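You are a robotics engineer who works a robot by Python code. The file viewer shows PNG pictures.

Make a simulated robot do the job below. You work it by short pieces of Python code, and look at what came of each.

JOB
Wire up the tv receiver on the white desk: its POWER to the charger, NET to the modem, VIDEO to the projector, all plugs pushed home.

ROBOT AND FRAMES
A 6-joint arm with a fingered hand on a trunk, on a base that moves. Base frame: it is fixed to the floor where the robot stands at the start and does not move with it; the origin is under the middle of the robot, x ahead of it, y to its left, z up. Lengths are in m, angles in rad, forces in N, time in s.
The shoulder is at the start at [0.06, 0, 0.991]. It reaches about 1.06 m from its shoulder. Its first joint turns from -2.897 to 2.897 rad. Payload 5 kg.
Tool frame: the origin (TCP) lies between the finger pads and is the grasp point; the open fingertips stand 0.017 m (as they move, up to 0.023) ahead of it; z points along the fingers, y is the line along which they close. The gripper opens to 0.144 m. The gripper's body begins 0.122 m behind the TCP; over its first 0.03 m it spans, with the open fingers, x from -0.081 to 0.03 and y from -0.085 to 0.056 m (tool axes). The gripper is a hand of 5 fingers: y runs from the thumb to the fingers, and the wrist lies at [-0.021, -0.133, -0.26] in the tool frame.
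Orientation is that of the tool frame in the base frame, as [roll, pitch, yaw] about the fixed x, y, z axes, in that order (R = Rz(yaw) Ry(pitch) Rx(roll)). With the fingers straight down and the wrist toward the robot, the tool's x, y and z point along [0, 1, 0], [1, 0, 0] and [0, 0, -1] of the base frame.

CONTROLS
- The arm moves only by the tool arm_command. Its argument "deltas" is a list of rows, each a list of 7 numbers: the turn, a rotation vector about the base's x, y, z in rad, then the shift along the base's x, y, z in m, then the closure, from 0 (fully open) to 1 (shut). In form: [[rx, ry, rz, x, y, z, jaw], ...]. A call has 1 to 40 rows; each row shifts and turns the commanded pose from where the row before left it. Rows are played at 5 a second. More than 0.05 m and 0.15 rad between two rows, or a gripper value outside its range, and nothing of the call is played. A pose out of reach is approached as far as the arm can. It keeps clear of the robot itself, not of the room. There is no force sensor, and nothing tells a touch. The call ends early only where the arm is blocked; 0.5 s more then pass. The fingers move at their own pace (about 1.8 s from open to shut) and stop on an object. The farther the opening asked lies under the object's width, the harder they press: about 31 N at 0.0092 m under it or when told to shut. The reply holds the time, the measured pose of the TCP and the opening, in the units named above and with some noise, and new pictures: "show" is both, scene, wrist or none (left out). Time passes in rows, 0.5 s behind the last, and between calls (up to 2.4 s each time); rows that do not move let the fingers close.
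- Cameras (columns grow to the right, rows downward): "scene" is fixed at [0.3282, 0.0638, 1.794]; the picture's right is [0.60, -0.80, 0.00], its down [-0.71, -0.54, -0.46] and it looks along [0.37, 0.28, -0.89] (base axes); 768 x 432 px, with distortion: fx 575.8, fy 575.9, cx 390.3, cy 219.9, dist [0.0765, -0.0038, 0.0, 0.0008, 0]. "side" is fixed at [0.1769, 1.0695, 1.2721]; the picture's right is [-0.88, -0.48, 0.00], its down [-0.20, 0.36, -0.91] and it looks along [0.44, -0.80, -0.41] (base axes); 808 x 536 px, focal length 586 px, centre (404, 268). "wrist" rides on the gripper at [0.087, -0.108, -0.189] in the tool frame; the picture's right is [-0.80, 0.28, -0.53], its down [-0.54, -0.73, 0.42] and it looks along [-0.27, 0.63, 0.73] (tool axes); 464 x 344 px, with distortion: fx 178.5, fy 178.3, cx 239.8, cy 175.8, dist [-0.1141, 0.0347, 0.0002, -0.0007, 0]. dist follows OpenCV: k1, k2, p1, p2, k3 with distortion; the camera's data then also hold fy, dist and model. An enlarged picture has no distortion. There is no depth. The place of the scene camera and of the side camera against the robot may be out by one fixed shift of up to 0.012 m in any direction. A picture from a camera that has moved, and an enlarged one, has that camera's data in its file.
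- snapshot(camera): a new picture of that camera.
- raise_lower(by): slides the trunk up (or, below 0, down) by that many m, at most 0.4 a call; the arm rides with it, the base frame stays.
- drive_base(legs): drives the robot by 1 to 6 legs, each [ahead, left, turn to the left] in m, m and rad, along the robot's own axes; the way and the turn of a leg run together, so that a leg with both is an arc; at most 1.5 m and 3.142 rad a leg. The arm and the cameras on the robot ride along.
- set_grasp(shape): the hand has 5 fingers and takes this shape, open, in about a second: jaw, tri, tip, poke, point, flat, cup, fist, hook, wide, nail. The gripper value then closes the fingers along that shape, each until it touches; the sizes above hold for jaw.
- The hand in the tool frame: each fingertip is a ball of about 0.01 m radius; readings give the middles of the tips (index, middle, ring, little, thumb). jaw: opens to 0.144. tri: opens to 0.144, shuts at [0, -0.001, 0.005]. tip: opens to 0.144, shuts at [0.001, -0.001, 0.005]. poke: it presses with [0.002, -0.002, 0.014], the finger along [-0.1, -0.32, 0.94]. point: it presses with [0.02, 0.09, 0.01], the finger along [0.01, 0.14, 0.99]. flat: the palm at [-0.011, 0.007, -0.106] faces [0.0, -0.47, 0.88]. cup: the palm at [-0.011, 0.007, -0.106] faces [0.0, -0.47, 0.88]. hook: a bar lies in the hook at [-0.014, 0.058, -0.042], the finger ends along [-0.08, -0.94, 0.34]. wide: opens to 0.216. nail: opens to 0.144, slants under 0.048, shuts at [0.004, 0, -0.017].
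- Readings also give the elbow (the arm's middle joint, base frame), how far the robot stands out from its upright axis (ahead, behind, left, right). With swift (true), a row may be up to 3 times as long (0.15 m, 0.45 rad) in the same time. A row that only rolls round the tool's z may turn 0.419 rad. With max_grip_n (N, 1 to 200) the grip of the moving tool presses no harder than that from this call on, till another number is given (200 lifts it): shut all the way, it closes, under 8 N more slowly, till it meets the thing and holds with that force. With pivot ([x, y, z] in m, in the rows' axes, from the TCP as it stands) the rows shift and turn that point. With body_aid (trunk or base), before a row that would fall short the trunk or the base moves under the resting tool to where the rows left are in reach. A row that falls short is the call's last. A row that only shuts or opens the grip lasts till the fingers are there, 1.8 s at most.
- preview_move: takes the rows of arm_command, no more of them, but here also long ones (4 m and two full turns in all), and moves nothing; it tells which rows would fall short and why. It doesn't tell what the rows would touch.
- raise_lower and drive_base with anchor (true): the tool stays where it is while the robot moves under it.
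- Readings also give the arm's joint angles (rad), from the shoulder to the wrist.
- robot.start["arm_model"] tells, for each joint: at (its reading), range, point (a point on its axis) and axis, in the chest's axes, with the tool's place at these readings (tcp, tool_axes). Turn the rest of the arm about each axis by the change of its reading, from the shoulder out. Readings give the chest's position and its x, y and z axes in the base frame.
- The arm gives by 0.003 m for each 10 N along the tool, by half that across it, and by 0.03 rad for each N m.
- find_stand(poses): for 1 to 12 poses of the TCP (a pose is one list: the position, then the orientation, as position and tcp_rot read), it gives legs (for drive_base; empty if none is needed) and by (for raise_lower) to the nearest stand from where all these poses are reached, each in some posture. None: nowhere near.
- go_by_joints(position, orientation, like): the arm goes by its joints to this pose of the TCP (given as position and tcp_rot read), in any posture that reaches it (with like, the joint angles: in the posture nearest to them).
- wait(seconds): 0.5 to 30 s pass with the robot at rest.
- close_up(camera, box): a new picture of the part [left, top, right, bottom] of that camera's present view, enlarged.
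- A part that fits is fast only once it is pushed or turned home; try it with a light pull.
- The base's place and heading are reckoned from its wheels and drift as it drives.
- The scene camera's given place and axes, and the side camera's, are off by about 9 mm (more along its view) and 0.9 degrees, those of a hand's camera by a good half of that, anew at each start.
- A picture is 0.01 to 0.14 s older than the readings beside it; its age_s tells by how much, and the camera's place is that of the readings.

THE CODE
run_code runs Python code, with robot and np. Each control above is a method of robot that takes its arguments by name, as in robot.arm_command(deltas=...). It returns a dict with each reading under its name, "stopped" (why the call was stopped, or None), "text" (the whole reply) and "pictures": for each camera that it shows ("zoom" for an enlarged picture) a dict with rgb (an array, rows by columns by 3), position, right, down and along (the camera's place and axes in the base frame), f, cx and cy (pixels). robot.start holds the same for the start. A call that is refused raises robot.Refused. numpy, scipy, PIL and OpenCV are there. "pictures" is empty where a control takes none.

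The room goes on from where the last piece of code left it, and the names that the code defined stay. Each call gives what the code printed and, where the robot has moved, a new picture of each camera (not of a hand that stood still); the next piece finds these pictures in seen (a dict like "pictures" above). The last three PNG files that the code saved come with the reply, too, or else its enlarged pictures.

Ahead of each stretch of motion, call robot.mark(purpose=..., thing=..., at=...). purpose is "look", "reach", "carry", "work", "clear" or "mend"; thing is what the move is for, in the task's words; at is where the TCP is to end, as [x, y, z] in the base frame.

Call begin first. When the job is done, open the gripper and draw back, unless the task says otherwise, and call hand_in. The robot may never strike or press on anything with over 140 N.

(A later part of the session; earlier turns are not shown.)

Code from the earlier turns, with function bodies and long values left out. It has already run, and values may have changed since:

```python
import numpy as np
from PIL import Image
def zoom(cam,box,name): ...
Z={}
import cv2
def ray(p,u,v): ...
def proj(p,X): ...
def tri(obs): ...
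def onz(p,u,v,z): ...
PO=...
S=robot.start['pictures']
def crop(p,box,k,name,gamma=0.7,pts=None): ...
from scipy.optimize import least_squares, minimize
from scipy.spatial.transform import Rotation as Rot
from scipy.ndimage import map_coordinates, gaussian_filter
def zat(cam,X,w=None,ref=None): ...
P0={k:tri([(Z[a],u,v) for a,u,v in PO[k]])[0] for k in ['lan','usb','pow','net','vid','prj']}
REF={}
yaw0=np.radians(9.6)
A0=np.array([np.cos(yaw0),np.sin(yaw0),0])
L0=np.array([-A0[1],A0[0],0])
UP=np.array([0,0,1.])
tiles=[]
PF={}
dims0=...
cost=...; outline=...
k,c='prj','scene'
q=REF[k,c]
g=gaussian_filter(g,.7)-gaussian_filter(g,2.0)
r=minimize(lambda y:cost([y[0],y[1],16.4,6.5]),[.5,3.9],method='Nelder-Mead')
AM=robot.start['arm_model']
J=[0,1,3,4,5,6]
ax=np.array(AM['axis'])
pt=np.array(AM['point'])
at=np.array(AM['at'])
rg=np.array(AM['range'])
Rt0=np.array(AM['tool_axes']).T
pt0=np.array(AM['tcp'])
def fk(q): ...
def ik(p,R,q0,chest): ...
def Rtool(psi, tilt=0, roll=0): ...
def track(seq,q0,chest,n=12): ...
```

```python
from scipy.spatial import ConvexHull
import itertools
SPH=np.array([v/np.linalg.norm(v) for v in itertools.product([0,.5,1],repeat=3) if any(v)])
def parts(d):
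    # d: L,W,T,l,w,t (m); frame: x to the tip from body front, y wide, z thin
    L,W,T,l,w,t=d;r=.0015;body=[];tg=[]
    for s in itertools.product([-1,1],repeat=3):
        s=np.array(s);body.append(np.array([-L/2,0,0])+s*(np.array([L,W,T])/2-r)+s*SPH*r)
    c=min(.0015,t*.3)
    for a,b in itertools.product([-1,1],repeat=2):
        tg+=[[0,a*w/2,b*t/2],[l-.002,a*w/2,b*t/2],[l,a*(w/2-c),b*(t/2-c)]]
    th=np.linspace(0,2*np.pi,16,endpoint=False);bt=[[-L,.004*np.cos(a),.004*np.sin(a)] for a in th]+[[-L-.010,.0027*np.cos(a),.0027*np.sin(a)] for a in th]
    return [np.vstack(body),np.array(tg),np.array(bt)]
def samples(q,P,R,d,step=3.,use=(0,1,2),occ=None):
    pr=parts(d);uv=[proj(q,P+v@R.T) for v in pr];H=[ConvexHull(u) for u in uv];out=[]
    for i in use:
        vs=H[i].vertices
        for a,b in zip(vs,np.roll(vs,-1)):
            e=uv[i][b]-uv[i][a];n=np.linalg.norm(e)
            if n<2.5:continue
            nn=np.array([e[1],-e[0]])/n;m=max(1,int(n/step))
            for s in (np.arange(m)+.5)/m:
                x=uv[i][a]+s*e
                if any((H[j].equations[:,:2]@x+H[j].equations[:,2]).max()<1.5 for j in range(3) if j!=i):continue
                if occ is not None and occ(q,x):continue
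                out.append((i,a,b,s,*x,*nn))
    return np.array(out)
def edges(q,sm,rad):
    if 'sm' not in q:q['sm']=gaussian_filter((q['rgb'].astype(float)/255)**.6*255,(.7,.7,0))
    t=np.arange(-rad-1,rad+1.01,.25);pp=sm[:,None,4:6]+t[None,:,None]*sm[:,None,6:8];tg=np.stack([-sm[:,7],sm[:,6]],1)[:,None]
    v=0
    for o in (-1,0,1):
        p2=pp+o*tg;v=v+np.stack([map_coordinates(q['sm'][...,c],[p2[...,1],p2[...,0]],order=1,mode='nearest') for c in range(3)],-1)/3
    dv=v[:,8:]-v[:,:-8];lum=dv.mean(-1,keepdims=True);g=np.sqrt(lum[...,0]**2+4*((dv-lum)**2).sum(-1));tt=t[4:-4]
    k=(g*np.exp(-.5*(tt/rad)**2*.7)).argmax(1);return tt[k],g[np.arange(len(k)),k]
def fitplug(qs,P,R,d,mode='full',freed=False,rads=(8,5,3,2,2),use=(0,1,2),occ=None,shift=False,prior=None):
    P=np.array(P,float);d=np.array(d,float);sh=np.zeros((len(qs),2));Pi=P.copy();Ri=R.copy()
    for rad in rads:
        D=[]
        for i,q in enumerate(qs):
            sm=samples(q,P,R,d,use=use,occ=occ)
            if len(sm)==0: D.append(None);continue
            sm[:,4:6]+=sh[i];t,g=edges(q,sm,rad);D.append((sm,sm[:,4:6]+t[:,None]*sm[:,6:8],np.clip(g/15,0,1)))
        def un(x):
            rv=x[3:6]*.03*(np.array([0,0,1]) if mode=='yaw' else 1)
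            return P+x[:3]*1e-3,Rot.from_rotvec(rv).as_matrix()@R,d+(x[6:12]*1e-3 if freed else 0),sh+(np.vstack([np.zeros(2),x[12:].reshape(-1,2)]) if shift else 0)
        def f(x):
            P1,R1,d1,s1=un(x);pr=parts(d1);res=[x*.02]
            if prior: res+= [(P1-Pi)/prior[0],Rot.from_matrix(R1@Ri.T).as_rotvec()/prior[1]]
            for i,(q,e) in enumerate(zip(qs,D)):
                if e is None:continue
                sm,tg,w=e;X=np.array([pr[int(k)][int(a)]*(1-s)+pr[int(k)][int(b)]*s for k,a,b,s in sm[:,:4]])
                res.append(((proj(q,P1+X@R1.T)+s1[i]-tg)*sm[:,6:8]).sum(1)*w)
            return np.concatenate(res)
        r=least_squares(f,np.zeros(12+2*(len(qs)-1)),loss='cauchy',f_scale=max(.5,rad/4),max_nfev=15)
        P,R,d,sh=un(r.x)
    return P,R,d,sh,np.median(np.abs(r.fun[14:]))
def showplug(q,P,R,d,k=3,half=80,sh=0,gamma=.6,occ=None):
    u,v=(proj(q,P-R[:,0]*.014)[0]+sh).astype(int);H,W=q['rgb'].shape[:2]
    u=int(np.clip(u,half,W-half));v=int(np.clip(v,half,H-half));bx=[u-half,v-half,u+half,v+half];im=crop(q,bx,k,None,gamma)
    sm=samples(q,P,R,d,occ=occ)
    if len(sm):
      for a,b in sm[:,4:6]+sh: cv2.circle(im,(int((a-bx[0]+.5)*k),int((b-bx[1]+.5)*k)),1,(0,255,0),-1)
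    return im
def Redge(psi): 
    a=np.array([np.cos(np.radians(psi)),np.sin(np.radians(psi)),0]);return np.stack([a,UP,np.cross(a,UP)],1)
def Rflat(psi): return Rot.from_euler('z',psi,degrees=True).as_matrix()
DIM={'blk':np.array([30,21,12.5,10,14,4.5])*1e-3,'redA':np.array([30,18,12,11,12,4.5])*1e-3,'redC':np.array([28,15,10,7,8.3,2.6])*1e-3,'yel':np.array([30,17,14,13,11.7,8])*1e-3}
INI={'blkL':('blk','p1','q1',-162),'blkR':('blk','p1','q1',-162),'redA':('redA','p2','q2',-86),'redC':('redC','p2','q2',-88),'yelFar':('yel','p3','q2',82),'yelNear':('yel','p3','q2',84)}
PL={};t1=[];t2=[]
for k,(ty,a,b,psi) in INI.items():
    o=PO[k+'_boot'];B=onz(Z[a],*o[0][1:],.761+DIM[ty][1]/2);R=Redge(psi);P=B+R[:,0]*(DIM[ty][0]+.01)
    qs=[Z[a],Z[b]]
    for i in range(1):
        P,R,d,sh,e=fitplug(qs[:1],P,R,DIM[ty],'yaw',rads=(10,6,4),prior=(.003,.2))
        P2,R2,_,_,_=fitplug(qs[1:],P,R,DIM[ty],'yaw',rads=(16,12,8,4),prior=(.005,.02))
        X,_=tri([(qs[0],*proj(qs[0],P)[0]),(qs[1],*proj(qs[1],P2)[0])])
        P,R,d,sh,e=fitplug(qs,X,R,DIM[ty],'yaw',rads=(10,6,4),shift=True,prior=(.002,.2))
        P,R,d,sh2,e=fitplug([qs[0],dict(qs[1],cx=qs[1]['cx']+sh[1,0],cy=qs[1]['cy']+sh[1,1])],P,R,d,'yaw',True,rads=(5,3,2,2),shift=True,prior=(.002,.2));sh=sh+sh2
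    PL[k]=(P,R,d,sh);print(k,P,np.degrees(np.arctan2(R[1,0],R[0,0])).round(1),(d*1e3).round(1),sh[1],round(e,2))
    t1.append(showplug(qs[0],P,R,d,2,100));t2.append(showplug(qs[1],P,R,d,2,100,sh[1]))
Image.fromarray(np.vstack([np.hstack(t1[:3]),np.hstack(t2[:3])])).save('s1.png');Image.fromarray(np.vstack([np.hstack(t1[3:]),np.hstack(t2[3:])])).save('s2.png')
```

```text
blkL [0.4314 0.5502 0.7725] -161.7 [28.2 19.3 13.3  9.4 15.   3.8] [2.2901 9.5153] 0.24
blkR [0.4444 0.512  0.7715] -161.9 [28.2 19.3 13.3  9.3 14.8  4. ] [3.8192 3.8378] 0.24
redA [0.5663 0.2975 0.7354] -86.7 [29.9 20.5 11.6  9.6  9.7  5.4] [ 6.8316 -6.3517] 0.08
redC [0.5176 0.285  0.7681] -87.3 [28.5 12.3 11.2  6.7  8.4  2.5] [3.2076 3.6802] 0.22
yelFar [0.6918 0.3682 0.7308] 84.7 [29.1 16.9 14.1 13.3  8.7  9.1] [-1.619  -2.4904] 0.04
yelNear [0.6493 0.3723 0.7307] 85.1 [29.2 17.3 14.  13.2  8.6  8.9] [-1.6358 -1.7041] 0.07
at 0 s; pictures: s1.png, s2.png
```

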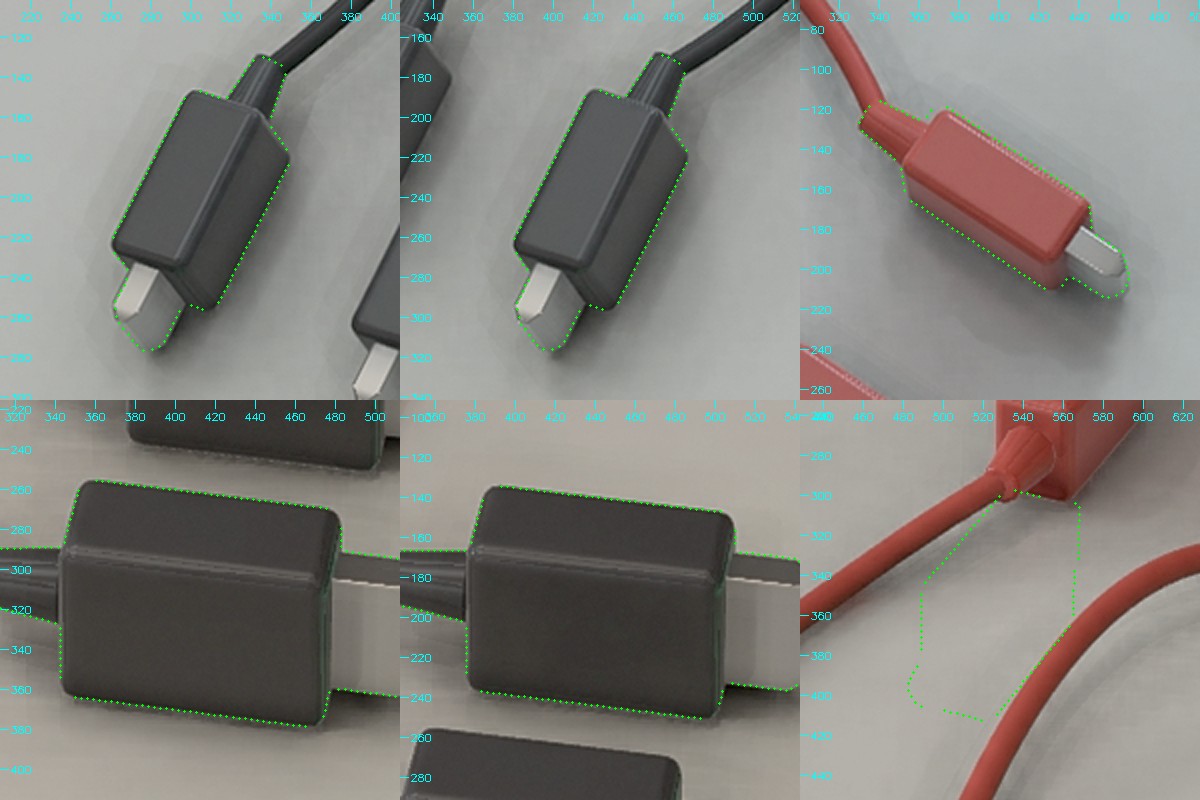

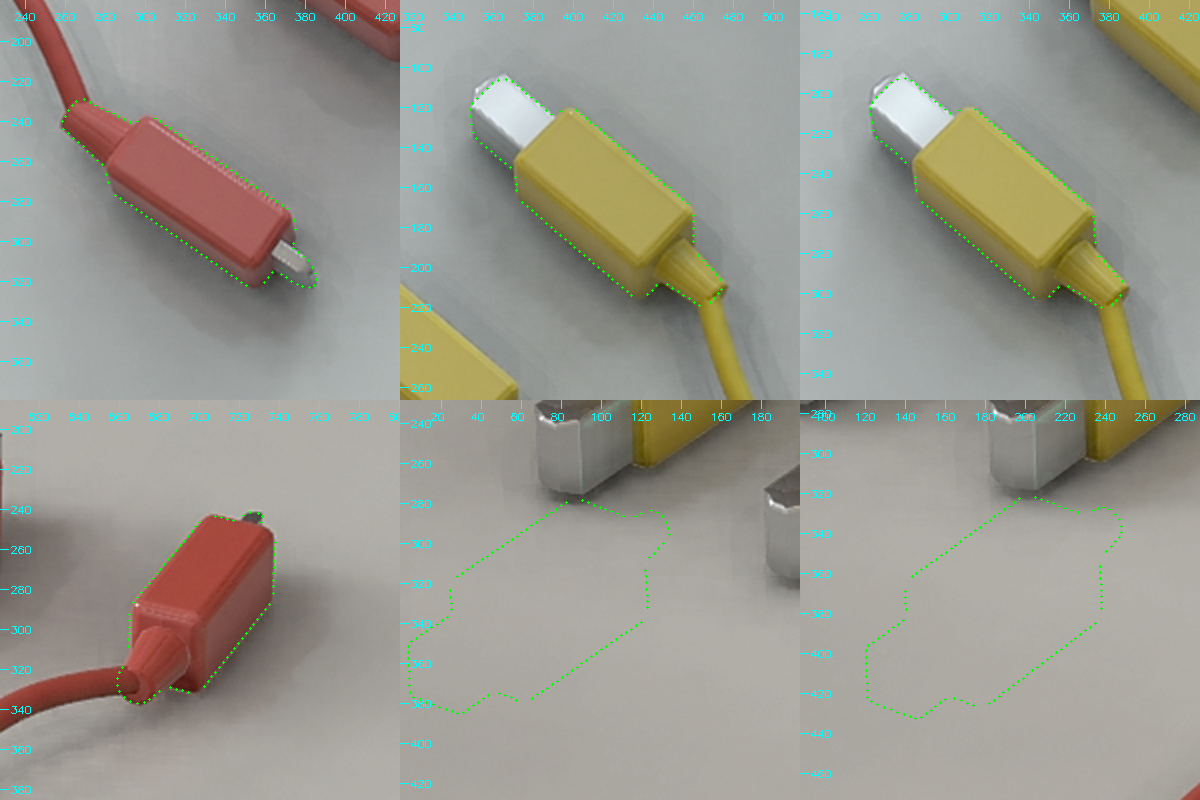

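```python
DIM={'blk':np.array([28,19.5,13,9.4,14.5,4.3])*1e-3,'redA':np.array([28,16.5,12,11,12,4.5])*1e-3,'redC':np.array([28,12.5,11,6.7,8.4,2.5])*1e-3,'yel':np.array([28,16,14,13,12,8])*1e-3}
PSI={'blkL':-161.7,'blkR':-161.9,'redA':-86.7,'redC':-87.3,'yelFar':84.7,'yelNear':85}
t1=[];t2=[]
def shf(q,s): return dict(q,cx=q['cx']+s[0],cy=q['cy']+s[1])
for k,(ty,a,b,psi) in INI.items():
    o=PO[k+'_boot'];B,rr=tri([(Z[c],u,v) for c,u,v in o]);B=B-rr[0];R=Redge(PSI[k]);P=B+R[:,0]*(DIM[ty][0]+.01)
    s0=np.array(o[1][1:])-proj(Z[b],B)[0]
    qs=[Z[a],shf(Z[b],s0)]
    P,R,d,sh,e=fitplug(qs,P,R,DIM[ty],'yaw',rads=(5,4,3),shift=True,prior=(.0005,.2));s0=s0+sh[1]
    qs=[Z[a],shf(Z[b],s0)]
    P,R,d,sh,e=fitplug(qs,P,R,d,'yaw',True,rads=(4,3,2,2),shift=True,prior=(.0005,.2));s0=s0+sh[1]
    PL[k]=(P,R,d,s0);print(k,P,np.degrees(np.arctan2(R[1,0],R[0,0])).round(1),(d*1e3).round(1),s0,round(e,2))
    t1.append(showplug(qs[0],P,R,d,2,100));t2.append(showplug(Z[b],P,R,d,2,100,s0))
Image.fromarray(np.vstack([np.hstack(t1[2:]),np.hstack(t2[2:])])).save('s1.png')
```

```text
blkL [0.4315 0.5509 0.771 ] -161.7 [28.2 19.3 13.3  9.4 15.   3.8] [4.6318 2.2261] 0.25
blkR [0.4443 0.512  0.7716] -161.9 [28.2 19.3 13.3  9.3 14.9  3.9] [3.7073 4.3104] 0.24
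redA [0.5587 0.2902 0.7694] -86.6 [28.2 15.4 12.1  9.7 12.6  4.3] [4.7212 2.9301] 0.24
redC [0.5175 0.285  0.7683] -87.3 [28.5 12.2 11.2  6.8  8.4  2.4] [2.9186 4.4455] 0.21
yelFar [0.6798 0.3581 0.7658] 84.8 [28.3 14.3 14.2 13.5 12.5  7.5] [11.2765 -5.9079] 0.22
yelNear [0.6384 0.3617 0.7666] 85.1 [28.3 14.3 14.2 13.6 12.4  7.5] [ 9.3335 -3.7286] 0.22
at 0 s; pictures: s1.png
```

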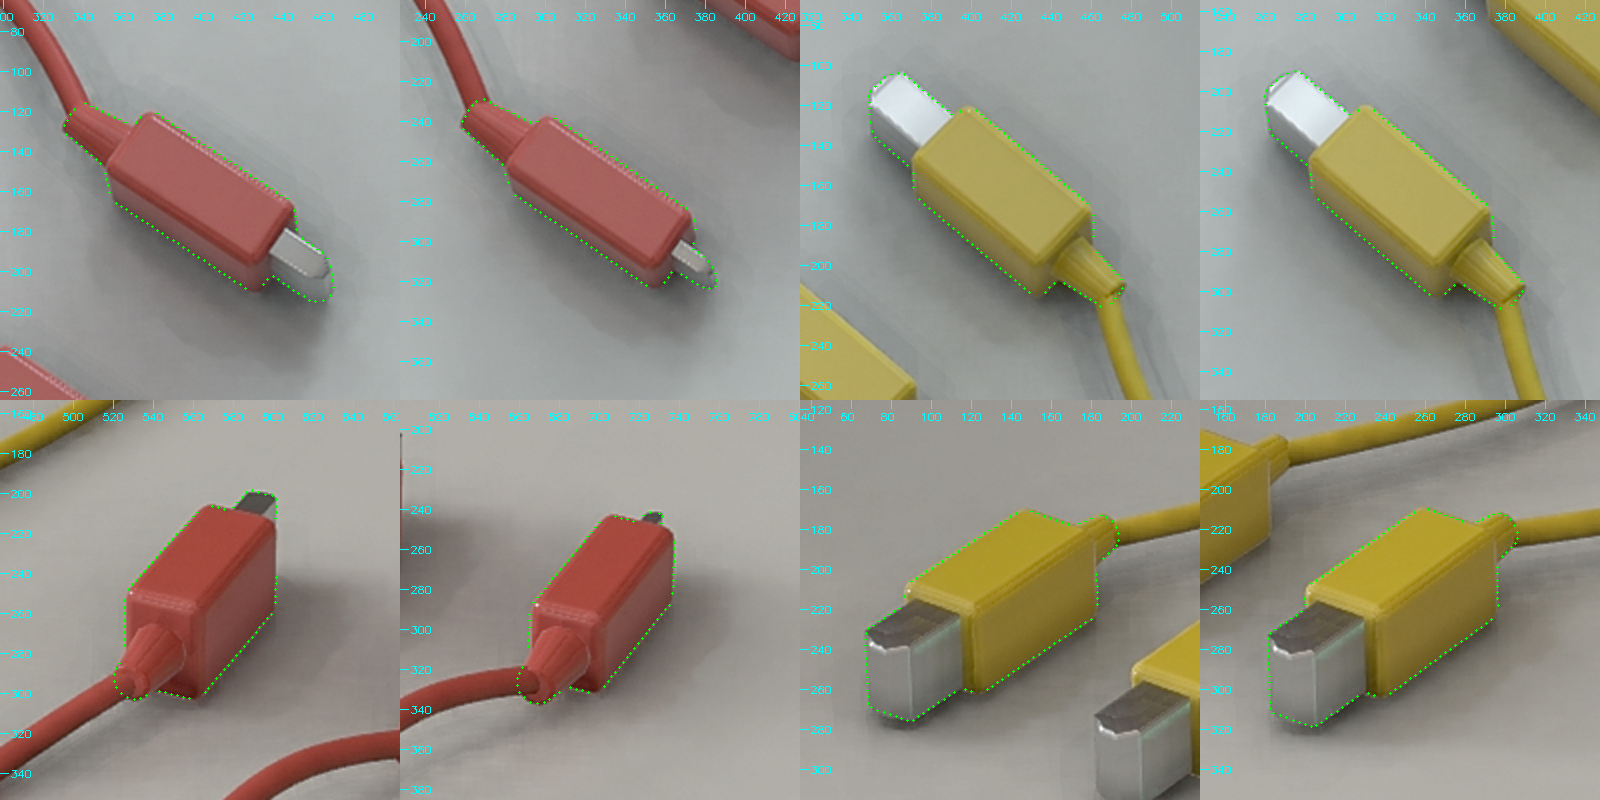

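```python
def mkseq(tilt):
    return [('start',[.174,.78,.975,90,0]),('mid',[.5,.55,.92,20,tilt]),('redA',[.56,.30,.775,-87,tilt]),('usb',[.775,.495,.795,9.6,tilt]),('redC',[.51,.30,.775,-87,tilt]),('pow',[.79,.397,.795,9.6,tilt]),
     ('yel',[.68,.345,.775,85,tilt]),('net',[.80,.338,.795,9.6,tilt]),('yel',[.63,.345,.775,85,tilt]),('lan',[.757,.605,.795,9.6,tilt]),('blk',[.46,.517,.775,198,tilt]),('vid',[.81,.28,.795,9.6,tilt]),('blk',[.45,.555,.775,198,tilt]),('prj',[.83,.166,.795,9.6,tilt])]
for tilt,cz in ((0,.87),(12,.87),(12,.80)):
    print('--',tilt,cz);sq=mkseq(tilt);sq[0][1][2]+=cz-.99
    track(sq,robot.start['joint angles'],np.array([.04,.38,cz]),20)
```

```text
-- 0 0.87
mid [-0.71 -0.02  0.    1.79 -1.25  1.98  1.33] err 0.000  J6 1.64..1.98 elbow [0.12 0.4  1.22]
redA [ 0.08  0.49  0.    1.49 -0.9   2.26  2.2 ] err 0.000  J6 1.98..2.26 elbow [0.3  0.36 1.16]
usb [-0.37  0.74  0.    1.04 -1.21  1.84  1.28] err 0.000  J6 1.84..2.29 elbow [0.35 0.48 1.1 ]
redC [ 0.09  0.36  0.    1.68 -0.84  2.16  2.26] err 0.000  J6 1.84..2.20 elbow [0.26 0.36 1.19]
pow [-0.22  0.69  0.    1.13 -1.17  1.69  1.25] err 0.000  J6 1.69..2.19 elbow [0.35 0.43 1.12]
yel [ 0.1   0.11  0.    2.01 -0.1   0.43 -0.13] err 0.000  J6 0.43..1.69 elbow [0.18 0.37 1.22]
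net [-0.13  0.69  0.    1.13 -1.15  1.61  1.21] err 0.000  J6 0.43..1.61 elbow [0.35 0.41 1.12]
yel [ 0.11 -0.02  0.    2.17 -0.07  0.41 -0.15] err 0.000  J6 0.41..1.61 elbow [0.13 0.37 1.22]
lan [-0.52  0.87  0.    0.82 -1.31  2.07  1.23] err 0.000  J6 0.41..2.07 elbow [0.36 0.53 1.07]
blk [-0.04  0.04  0.    2.09  0.21  1.51 -2.57] err 0.000  J6 0.44..2.07 elbow [0.15 0.38 1.22]
vid [-0.04  0.71  0.    1.1  -1.13  1.56  1.16] err 0.000  J6 0.45..1.56 elbow [0.36 0.39 1.11]
blk [-0.14  0.02  0.    2.11  0.26  1.45 -2.48] err 0.000  J6 0.45..1.56 elbow [0.15 0.38 1.22]
prj [ 0.12  0.8   0.    0.95 -1.09  1.49  1.01] err 0.000  J6 0.47..1.49 elbow [0.38 0.34 1.09]
-- 12 0.87
mid [-0.76 -0.15  0.    1.96 -1.23  1.79  1.61] err 0.000  J6 1.64..1.79 elbow [0.09 0.37 1.23]
redA [-0.01  0.49  0.    1.52 -0.99  2.22  2.4 ] err 0.000  J6 1.79..2.22 elbow [0.3  0.38 1.16]
usb [-0.39  0.57  0.    1.34 -1.15  1.52  1.65] err 0.000  J6 1.52..2.22 elbow [0.31 0.46 1.15]
redC [-0.01  0.36  0.    1.71 -0.93  2.13  2.47] err 0.000  J6 1.52..2.13 elbow [0.26 0.38 1.19]
pow [-0.23  0.53  0.    1.41 -1.12  1.37  1.6 ] err 0.000  J6 1.37..2.13 elbow [0.31 0.43 1.16]
yel [ 0.22  0.13  0.    2.01  0.49  0.5  -0.67] err 0.000  J6 0.38..1.37 elbow [0.18 0.36 1.22]
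net [-0.13  0.53  0.    1.41 -1.09  1.29  1.55] err 0.000  J6 0.39..1.29 elbow [0.31 0.41 1.16]
yel [ 0.24  0.    0.    2.16  0.54  0.49 -0.75] err 0.000  J6 0.37..1.29 elbow [0.14 0.37 1.22]
lan [-0.55  0.68  0.    1.17 -1.2   1.71  1.65] err 0.000  J6 0.36..1.71 elbow [0.32 0.51 1.12]
blk [-0.07  0.19  0.    1.94  0.07  1.69 -2.47] err 0.000  J6 0.39..1.71 elbow [0.21 0.39 1.21]
vid [-0.03  0.54  0.    1.39 -1.07  1.23  1.49] err 0.000  J6 0.41..1.69 elbow [0.32 0.39 1.15]
blk [-0.16  0.18  0.    1.96  0.13  1.64 -2.39] err 0.000  J6 0.41..1.64 elbow [0.2  0.39 1.21]
prj [ 0.15  0.62  0.    1.26 -1.    1.13  1.34] err 0.000  J6 0.44..1.64 elbow [0.34 0.34 1.13]
-- 12 0.8
mid [-0.76 -0.16  0.    1.8  -1.32  1.97  1.41] err 0.000  J6 1.64..1.97 elbow [0.09 0.36 1.16]
redA [-0.01  0.43  0.    1.42 -1.19  2.49  2.18] err 0.000  J6 1.97..2.49 elbow [0.28 0.38 1.1 ]
usb [-0.39  0.54  0.    1.23 -1.19  1.67  1.49] err 0.000  J6 1.67..2.49 elbow [0.3  0.46 1.08]
redC [-0.01  0.29  0.    1.62 -1.1   2.38  2.27] err 0.000  J6 1.67..2.38 elbow [0.24 0.38 1.13]
pow [-0.23  0.49  0.    1.3  -1.14  1.51  1.44] err 0.000  J6 1.51..2.38 elbow [0.3  0.42 1.09]
yel [ 0.22  0.05  0.    1.92  0.28  0.67 -0.54] err 0.000  J6 0.58..1.51 elbow [0.16 0.37 1.15]
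net [-0.13  0.48  0.    1.3  -1.1   1.43  1.4 ] err 0.000  J6 0.58..1.43 elbow [0.3  0.4  1.09]
yel [ 0.24 -0.08  0.    2.07  0.31  0.67 -0.59] err 0.000  J6 0.57..1.43 elbow [0.11 0.38 1.16]
lan [-0.55  0.65  0.    1.04 -1.27  1.88  1.48] err 0.000  J6 0.56..1.88 elbow [0.31 0.51 1.06]
blk [-0.07  0.12  0.    1.85 -0.03  1.88 -2.47] err 0.000  J6 0.59..1.88 elbow [0.18 0.38 1.15]
vid [-0.03  0.5   0.    1.28 -1.07  1.37  1.34] err 0.000  J6 0.61..1.88 elbow [0.3  0.39 1.09]
blk [-0.16  0.1   0.    1.87  0.03  1.82 -2.37] err 0.000  J6 0.61..1.82 elbow [0.17 0.39 1.15]
prj [ 0.15  0.59  0.    1.14 -0.99  1.28  1.18] err 0.000  J6 0.63..1.82 elbow [0.33 0.35 1.07]
at 0 s; pictures: none, as the robot has not moved
```

```python
robot.mark(purpose='reach',thing='red power cable, USB plug',at=[0.56,0.31,0.80])
r=robot.drive_base(legs=[[0.04,0.38,0.0]]);print(r['text'])
r=robot.raise_lower(by=-0.11)
r=robot.set_grasp(shape='tip');print(r['text'])
```

```text
clock: 2.5
position: [0.1728, 0.7834, 0.9762]
tcp_rot: [-3.141, 0.002, 1.573]
opening: 0.1439
shape: jaw
fingertips: [[0.0084, 0.0814, 0.0048], [-0.0156, 0.0822, 0.0059], [-0.0392, 0.0834, 0.0003], [-0.061, 0.0796, -0.0261], [-0.0003, -0.083, 0.003]]
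joint angles: [-1.726, -0.147, 0.0, 2.084, -1.143, 1.641, 1.422]
elbow: [0.1046, 0.3689, 1.3467]
trunk travel left (down, up): [-0.4, 0.19]
robot x, y, heading: [0.0377, 0.3839, 0.001]
stands out: [0.319, 0.319, 0.507, 0.319]
chest position: [0.0386, 0.3816, 0.9916]
chest axes: [[1.0, 0.0024, 0.0004], [-0.0024, 1.0, -0.001], [-0.0004, 0.0009, 1.0]]
clock: 5.2
position: [0.1729, 0.7821, 0.8649]
tcp_rot: [-3.141, 0.004, 1.573]
opening: 0.1362
shape: tip
fingertips: [[0.0012, 0.0808, 0.0035], [-0.0119, -0.0042, -0.0608], [-0.0354, -0.0101, -0.0758], [-0.0521, -0.0136, -0.0803], [-0.0003, -0.083, 0.003]]
joint angles: [-1.726, -0.143, 0.0, 2.082, -1.143, 1.642, 1.422]
elbow: [0.102, 0.3707, 1.2378]
trunk travel left (down, up): [-0.29, 0.3]
robot x, y, heading: [0.0377, 0.3839, 0.001]
stands out: [0.319, 0.319, 0.508, 0.319]
chest position: [0.04, 0.3819, 0.8809]
chest axes: [[1.0, 0.0025, 0.0004], [-0.0025, 1.0, -0.0013], [-0.0004, 0.0013, 1.0]]
at 5 s; pictures: scene, wrist, side
```

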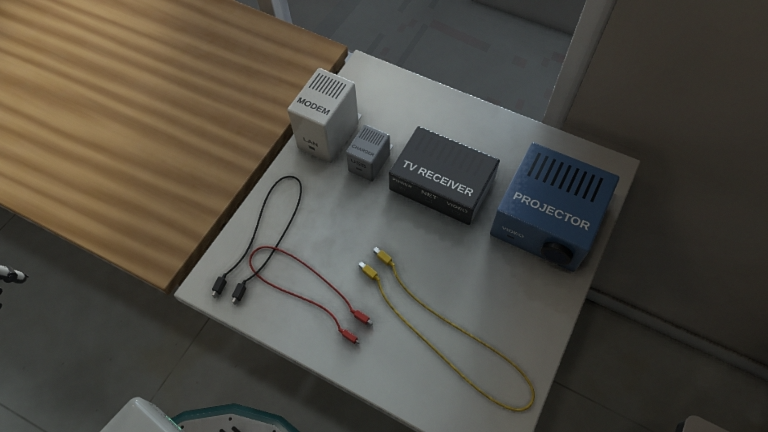

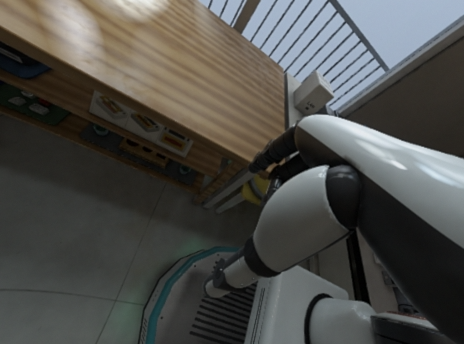

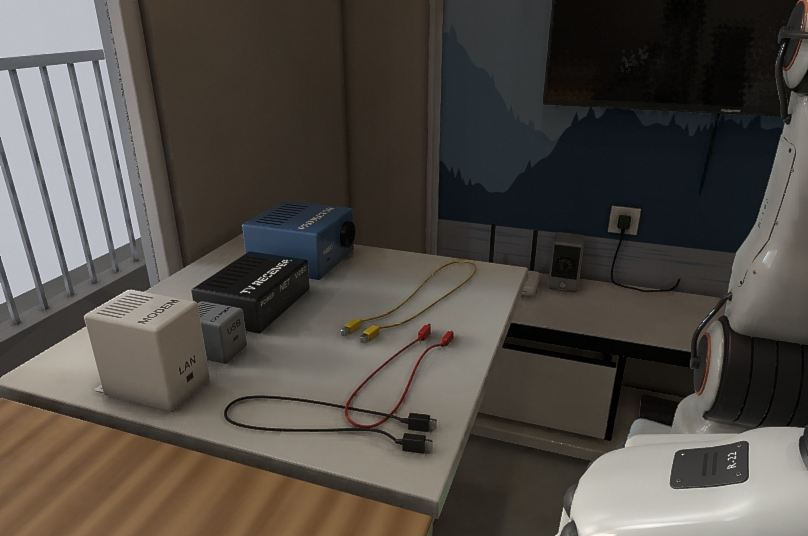

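```python
from scipy.interpolate import CubicSpline, PchipInterpolator
def Rof(e): return Rot.from_euler('xyz',e).as_matrix()
ST={'p':np.array(r['position']),'R':Rof(r['tcp_rot']),'jaw':0.,'r':r}
LOG=[]
def plan(wps,v=.04,w=.13,nmin=2,ease=True):
    # wps: list of (p,R,jaw); smooth path from the commanded pose
    P=[ST['p']];RV=[ST['R']];Jw=[ST['jaw']]
    for p,R,j in wps:
        P.append(np.array(p,float) if p is not None else P[-1]);RV.append(R if R is not None else RV[-1]);Jw.append(j if j is not None else Jw[-1])
    d=[max(np.linalg.norm(P[i+1]-P[i])/v,Rot.from_matrix(RV[i+1]@RV[i].T).magnitude()/w,abs(Jw[i+1]-Jw[i])/.11,1e-3) for i in range(len(P)-1)]
    T=np.r_[0,np.cumsum(d)];sp=PchipInterpolator(T,np.array(P));n=max(nmin,int(np.ceil(T[-1]))+(3 if ease else 0))
    while True:
        wt=np.minimum(1,np.minimum(np.arange(n)+.6,n-np.arange(n)-.4)/3) if ease else np.ones(n)
        s=np.cumsum(wt)/wt.sum()*T[-1];rows=[];pp=P[0];RR=RV[0]
        for x in s:
            i=min(np.searchsorted(T,x,side='right')-1,len(d)-1);f=(x-T[i])/d[i]
            R=Rot.from_rotvec(Rot.from_matrix(RV[i+1]@RV[i].T).as_rotvec()*f).as_matrix()@RV[i];p=sp(x)
            rows.append([*Rot.from_matrix(R@RR.T).as_rotvec(),*(p-pp),float(np.clip(Jw[i]*(1-f)+Jw[i+1]*f,0,1))]);pp=p;RR=R
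        a=np.array(rows)
        if np.linalg.norm(a[:,:3],axis=1).max()<.148 and np.linalg.norm(a[:,3:6],axis=1).max()<.049:break
        n+=1
    return a,(P[-1],RV[-1],Jw[-1])
def ang(R): return np.array([np.degrees(np.arctan2(R[1,0],R[0,0])),np.degrees(np.arcsin(R[2,0])),np.degrees(np.arcsin(R[2,1]))]).round(2)
def play(rows,end,**kw):
    rows=[[float(x) for x in a] for a in rows]
    for i in range(0,len(rows),40):
        r=robot.arm_command(deltas=rows[i:i+40],**kw)
        if r['stopped']: print('STOPPED',r['text']);break
    ST.update(p=end[0],R=end[1],jaw=end[2],r=r);LOG.append(r)
    print('t',r['clock'],'rows',len(rows),'pos',r['position'],'err mm',((np.array(r['position'])-end[0])*1e3).round(1),'rot err deg',np.degrees(Rot.from_matrix(Rof(r['tcp_rot'])@end[1].T).as_rotvec()).round(2),'open',r['opening'],'\n tips',r['fingertips'][0],r['fingertips'][4],'q',r['joint angles'])
    return r
def go(wps,v=.04,w=.13,nmin=2,ease=True,**kw):
    rows,end=plan(wps,v,w,nmin,ease);return play(rows,end,**kw)
wp=[([.33,.70,.885],Rtool(55),.3),([.50,.50,.865],Rtool(0),.66)]
rows,end=plan(wp)
print(robot.preview_move(deltas=rows.tolist())['text'])
r=play(rows,end)
print(r['text'])
sn=robot.snapshot(camera='wrist');print(sn.keys(),sn['text'])
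```

```text
every row is in reach
fingertips at the last pose, as now bent (base frame): [[0.5, 0.419, 0.862], [0.488, 0.505, 0.933], [0.465, 0.51, 0.945], [0.449, 0.512, 0.952], [0.5, 0.583, 0.863]]
t 11.5 rows 16 pos [0.5006, 0.5005, 0.8641] err mm [ 0.6  0.5 -0.9] rot err deg [0.15 0.   0.  ] open 0.0484 
 tips [0.0006, 0.0343, 0.0055] [-0.0004, -0.0354, 0.0036] q [-0.586, 0.049, 0.0, 1.881, -1.161, 1.953, 1.611]
clock: 11.5
position: [0.5006, 0.5005, 0.8641]
tcp_rot: [-3.139, 0.0, 0.0]
opening: 0.0484
shape: tip
fingertips: [[0.0006, 0.0343, 0.0055], [-0.0116, -0.0062, -0.0668], [-0.0348, -0.0102, -0.0791], [-0.0524, -0.0115, -0.088], [-0.0004, -0.0354, 0.0036]]
joint angles: [-0.586, 0.049, 0.0, 1.881, -1.161, 1.953, 1.611]
elbow: [0.1462, 0.4114, 1.2306]
joints allow a turn about the tool's z of: [2.094, -1.745]
trunk travel left (down, up): [-0.29, 0.3]
robot x, y, heading: [0.0377, 0.384, 0.001]
stands out: [0.565, 0.319, 0.319, 0.319]
chest position: [0.0407, 0.3814, 0.8811]
chest axes: [[1.0, 0.0025, -0.0005], [-0.0025, 1.0, -0.0009], [0.0005, 0.0009, 1.0]]
dict_keys(['stopped', 'text', 'taken', 'pictures']) taken
at 12 s; pictures: scene, wrist, side
```

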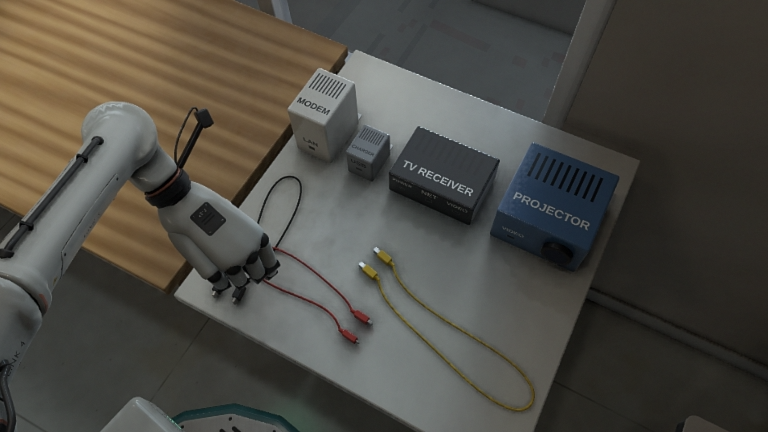

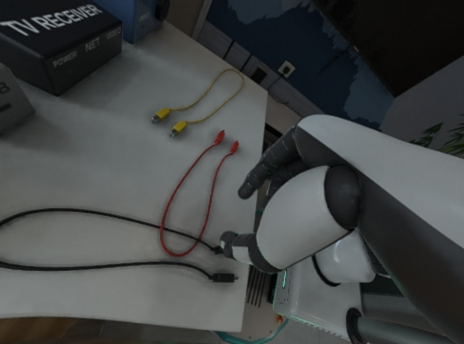

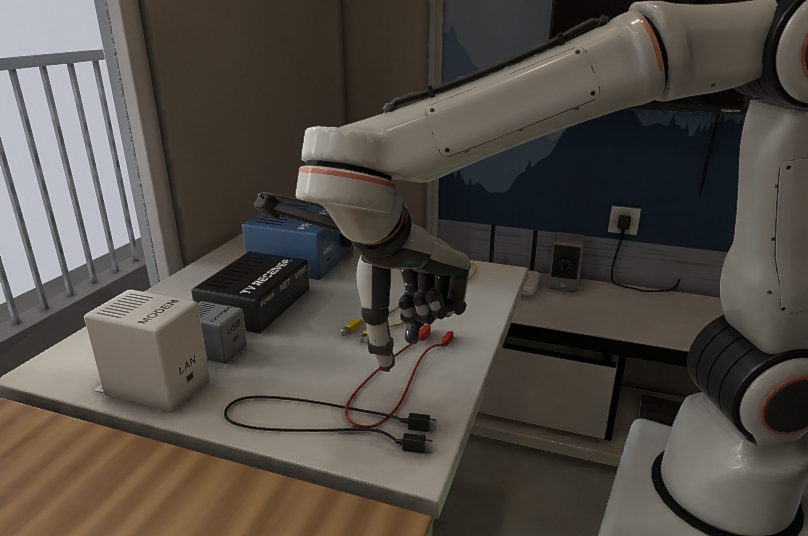

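```python
def wsnap(n=1):
    ps=[robot.snapshot(camera='wrist')['pictures']['wrist'] for i in range(n)];return ps
ps=wsnap(5)
for p in ps: print(p['position'],p['along'],p['right'])
def cur():
    r=ST['r'];return np.array(r['position']),Rof(r['tcp_rot']),np.array(r['fingertips'])
def wz(X,w=78,ref=None):
    return zat('wrist',X,w,ref if ref is not None else wsnap()[0])
V={}
p,R,tips=cur()
A={'p':p,'R':R,'tips':tips,'w':ps,'cp':ST['p'],'cR':ST['R']}
A['side']=zat('side',p+[0,0,.02]);A['scene']=zat('scene',p+R@[-.02,0,-.13]);A['wt']=wz(p,130,ps[0])
for k in ['pow','net','vid']: A[k]=wz(P0[k],78,ps[0])
for k in PL: A[k]=wz(PL[k][0]-PL[k][1][:,0]*.014,78,ps[0])
V['A']=A
def marks(q,X,col=(255,0,0),rad=0,gamma=.6,im=None,k=1):
    if im is None: im=cv2.resize(((q['rgb']/255.)**gamma*255).astype(np.uint8),None,fx=k,fy=k,interpolation=cv2.INTER_CUBIC)
    X=np.atleast_2d(X)
    for x,(u,v) in zip(X,proj(q,X)):
        c=(int((u+.5)*k),int((v+.5)*k));cv2.circle(im,c,2,col,-1)
        if rad: cv2.circle(im,c,int(k*rad*q['f']/((x-q['position'])@q['along'])),col,1)
    return im
def sv(im,n): Image.fromarray(im).save(n)
sv(marks(A['side'],p+tips@R.T,rad=.01),'s1.png');sv(marks(A['wt'],p+tips@R.T,rad=.01,k=2),'s2.png');sv(marks(A['scene'],p+tips@R.T,rad=.01),'s3.png')
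print(A['wt']['rgb'].shape,A['wt']['f'],A['wt']['position'],A['wt']['along'])
```

```text
[0.5878 0.6071 1.0558] [-0.267  -0.625  -0.7335] [-0.796  -0.2858  0.5335]
[0.5878 0.6071 1.0558] [-0.267  -0.625  -0.7335] [-0.796  -0.2858  0.5335]
[0.5878 0.6071 1.0558] [-0.267  -0.625  -0.7335] [-0.796  -0.2858  0.5335]
[0.5878 0.6071 1.0558] [-0.267  -0.625  -0.7335] [-0.796  -0.2858  0.5335]
[0.5878 0.6071 1.0558] [-0.267  -0.625  -0.7335] [-0.796  -0.2858  0.5335]
(348, 464, 3) 611.7 [0.5878 0.6071 1.0558] [-0.267  -0.625  -0.7335]
at 12 s; pictures: s1.png, s2.png, s3.png
```

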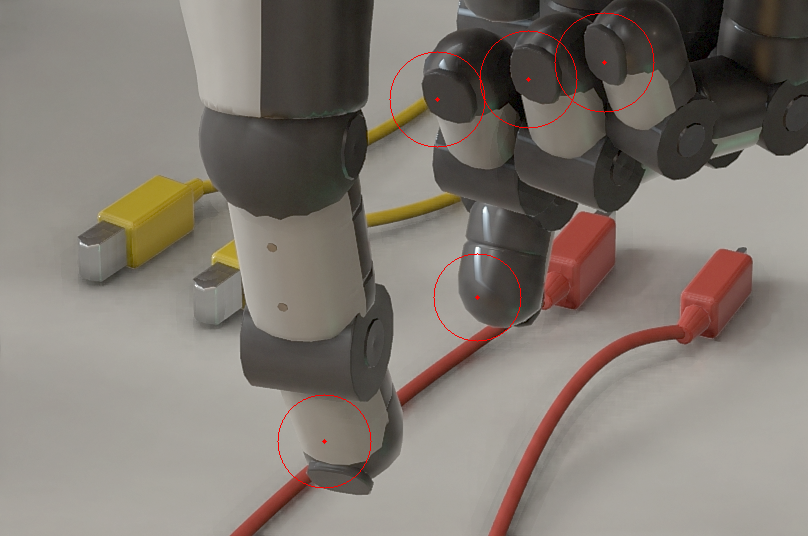

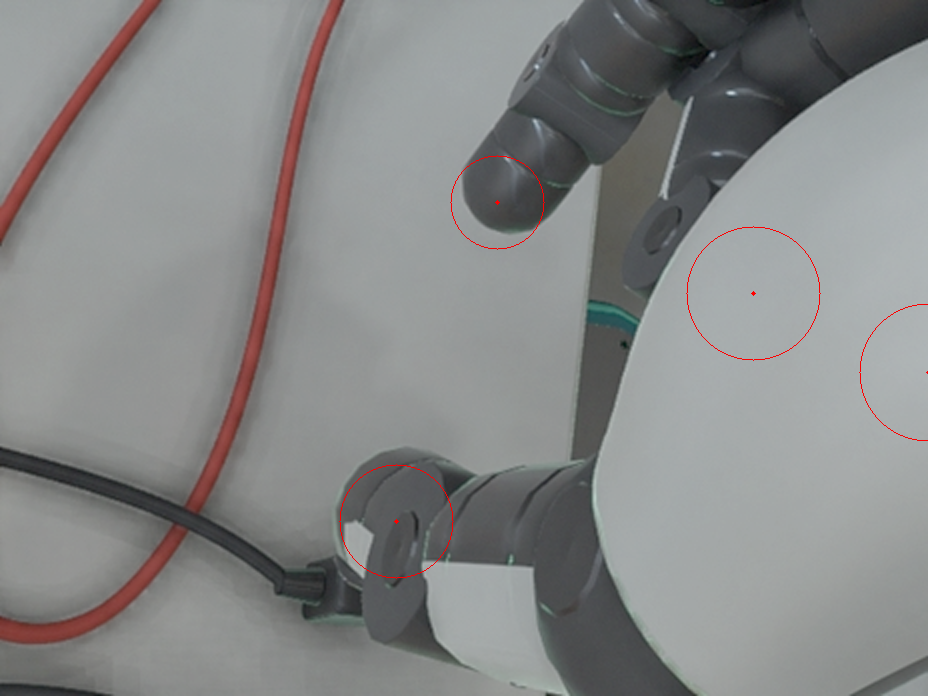

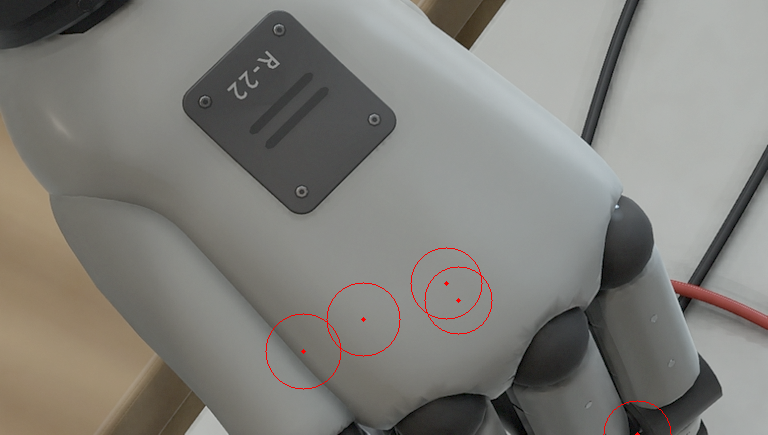

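```python
ims=[marks(A[k],P0[k]) for k in ['pow','net','vid']]+[marks(A[k],[PL[k][0],PL[k][0]-PL[k][1][:,0]*.038]) for k in PL]
sv(np.vstack([np.hstack(ims[i:i+3]) for i in (0,3,6)]),'s1.png')
print([ (k,A[k]['f'],A[k]['cx'],A[k]['cy']) for k in ['pow','vid','redA']])
print(p+R@[.087,-.108,-.189], R.T@(ps[0]['position']-p),R.T@ps[0]['along'])
w0=robot.start['pictures']['wrist'];R0_=Rof(robot.start['tcp_rot']);print(R0_.T@(w0['position']-robot.start['position']),R0_.T@w0['along'])
```

```text
[('pow', 918.2, 1122.4, 728.2), ('vid', 909.6, 888.8, 872.9), ('redA', 1036.3, 342.5, 389.0)]
[0.5876 0.608  1.0534] [ 0.0872 -0.1071 -0.1914] [-0.267   0.6269  0.7319]
[ 0.0863 -0.1078 -0.1892] [-0.2669  0.6271  0.7317]
at 12 s; pictures: s1.png
```

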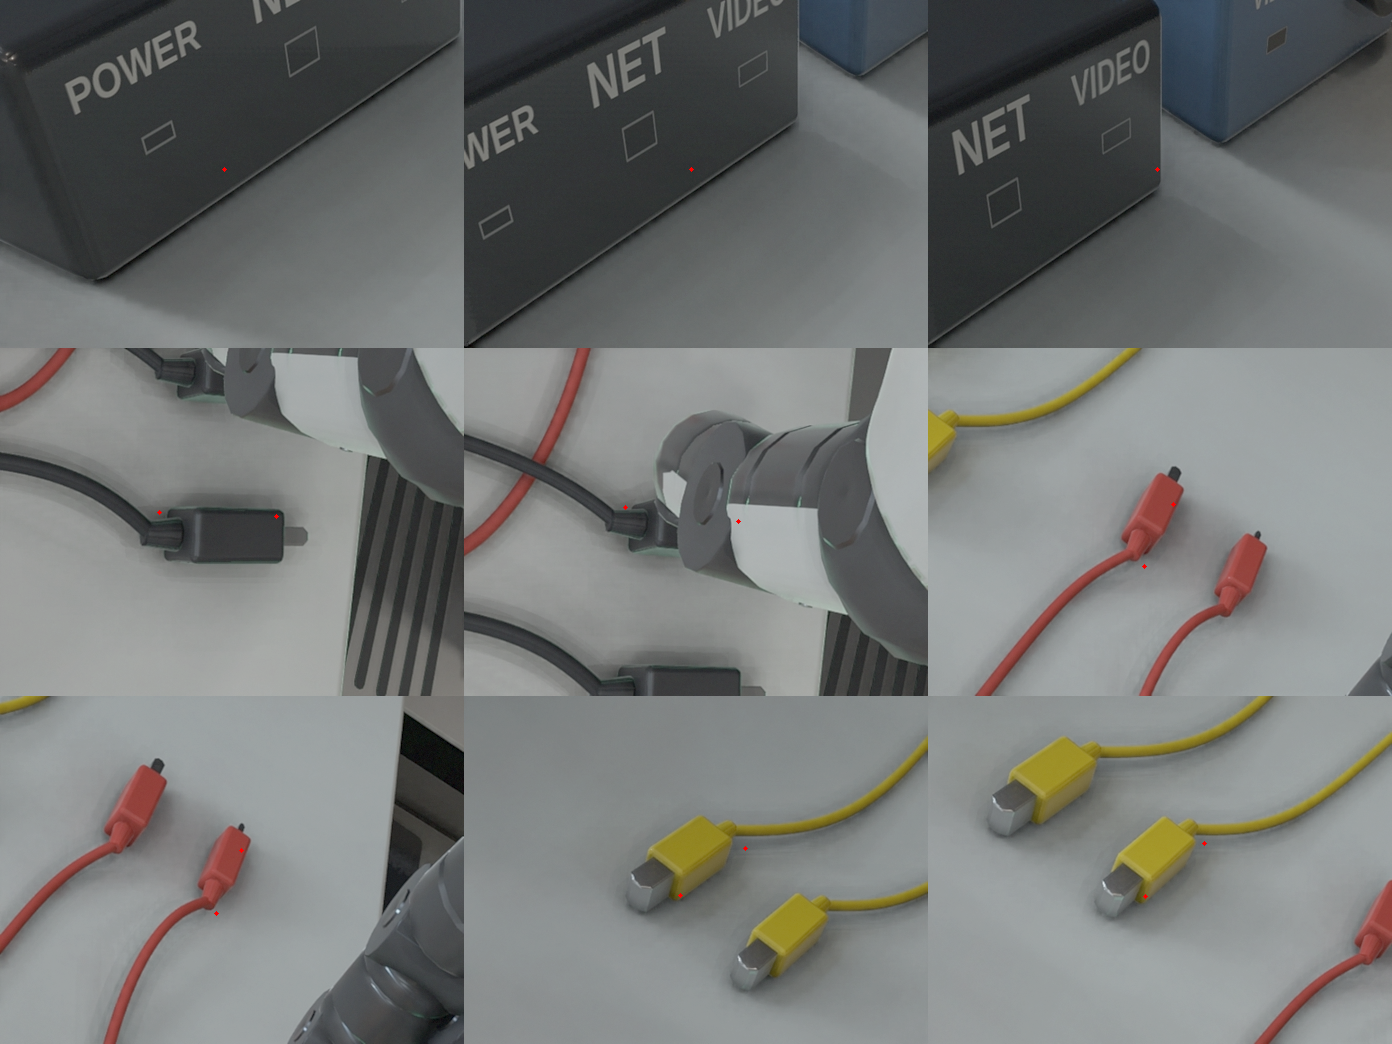

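```python
PD={'lan':(14,10.05),'usb':(14.3,6.5),'pow':(10.45,4.4),'net':(14,10.05),'vid':(16.3,6.4),'prj':(16.3,6.4)}
def portpix(q,k,X,uv0=None,srch=6):
    g=q['rgb'].astype(float).mean(2);g=gaussian_filter(g,.7)-gaussian_filter(g,2.0)
    w,h=np.array(PD[k])*5e-4;t=np.linspace(-1,1,20)[:,None]
    o=proj(q,np.vstack([X+L0*w*t+UP*h,X+L0*w*t-UP*h,X+L0*w+UP*h*t,X-L0*w+UP*h*t]));c=proj(q,X)[0];o=o-c
    c=c if uv0 is None else np.array(uv0,float)
    f=lambda x:-np.clip(map_coordinates(g,[o[:,1]+x[1],o[:,0]+x[0]],order=1),-10,20).mean()
    best=min([c+[a,b] for a in np.arange(-srch,srch+.1,1) for b in np.arange(-srch,srch+.1,1)],key=f)
    r=minimize(f,best,method='Nelder-Mead',options=dict(initial_simplex=np.vstack([best,best+.5*np.eye(2)])));return r.x,-r.fun
def plugpix(q,P,R,d,uv0=None,rads=(8,5,3,2),occ=None,use=(0,1,2)):
    # image position of the body's middle, pose kept, only a shift in the picture is fitted
    C=P-R[:,0]*.014;s=np.zeros(2) if uv0 is None else np.array(uv0)-proj(q,C)[0]
    for rad in rads:
        sm=samples(shf(q,s),P,R,d,occ=occ,use=use);t,g=edges(q,sm,rad);w=np.clip(g/15,0,1)
        r=least_squares(lambda x:(sm[:,6:8]@x-t)*w,np.zeros(2),loss='cauchy',f_scale=max(.5,rad/4));s=s+r.x
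    return proj(q,C)[0]+s,np.median(np.abs(r.fun))
def nrm(q,uv):
    o,d=ray(q,*uv);c=np.array([d@q['right'],d@q['down'],d@q['along']]);return c[:2]/c[2]
OBS=[]  # (cam, stop, point, normalized xy, sigma in rad)
def addobs(cam,stop,name,q,uv,sig=.4):
    global OBS
    OBS=[o for o in OBS if o[:3]!=(cam,stop,name)]
    xy=np.array([(uv[0]-q['cx'])/q['f'],(uv[1]-q['cy'])/q['f']]) if 'dist' not in q else nrm(q,uv)
    OBS.append((cam,stop,name,xy,sig/q['f']))
DIM={'blk':np.array([28.2,19.4,13.3,9.4,14.8,4.0])*1e-3,'redA':np.array([28.2,15.5,12.1,9.7,12.4,4.4])*1e-3,'redC':np.array([28.3,12.3,11.2,6.8,8.4,2.5])*1e-3,'yel':np.array([28.3,14.4,14.2,13.5,12.3,7.6])*1e-3}
TY={k:v[0] for k,v in INI.items()}
for k in P0:
    for c in ('scene','side'):
        uv=PF[k,c][0];addobs(c,None,k,REF[k,c],uv,.6)
for k,(P,R,d,s) in PL.items():
    for c,z,s0 in (('scene',INI[k][1],0),('side',INI[k][2],s)):
        uv,e=plugpix(Z[z],P,R,DIM[TY[k]],proj(Z[z],P-R[:,0]*.014)[0]+s0,(3,2,2));addobs(c,None,k,Z[z],uv,.6)
for k,im,uv in (('pow','pow',(159,137)),('net','net',(175,136)),('vid','vid',(188,136)),('prj','vid',(348,41))):
    uv,e=portpix(A[im],k,P0[k],uv);print(k,uv,e);addobs('wrist','A',k,A[im],uv,.5)
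ims=[]
for k,uv in (('blkL',(228,187)),('redA',(222,160)),('redC',(225,164)),('yelFar',(226,160)),('yelNear',(228,162))):
    P,R,d,s=PL[k];uv,e=plugpix(A[k],P,R,DIM[TY[k]],uv,(10,8,5,3,2));print(k,uv,e);addobs('wrist','A',k,A[k],uv,.6)
    ims.append(showplug(A[k],P,R,DIM[TY[k]],2,80,uv-proj(A[k],P-R[:,0]*.014)[0]))
sv(np.hstack(ims),'s1.png')
sv(crop(A['side'],[180,180,620,520],2.5,None,.5),'s2.png')
```

```text
pow [159.9128 136.2242] 5.558142809755177
net [174.0211 134.825 ] 3.2433226473351846
vid [186.8674 136.0202] 3.4013185504750796
prj [348.0312  39.6791] 1.2002720523313204
blkL [227.398  187.3594] 0.48837347324846303
redA [224.8041 163.9778] 0.23516289712649519
redC [224.084  165.5082] 0.1389852797452211
yelFar [225.2598 160.9418] 0.5957658139272879
yelNear [225.956  162.8182] 0.5756495568684947
at 12 s; pictures: s1.png, s2.png
```

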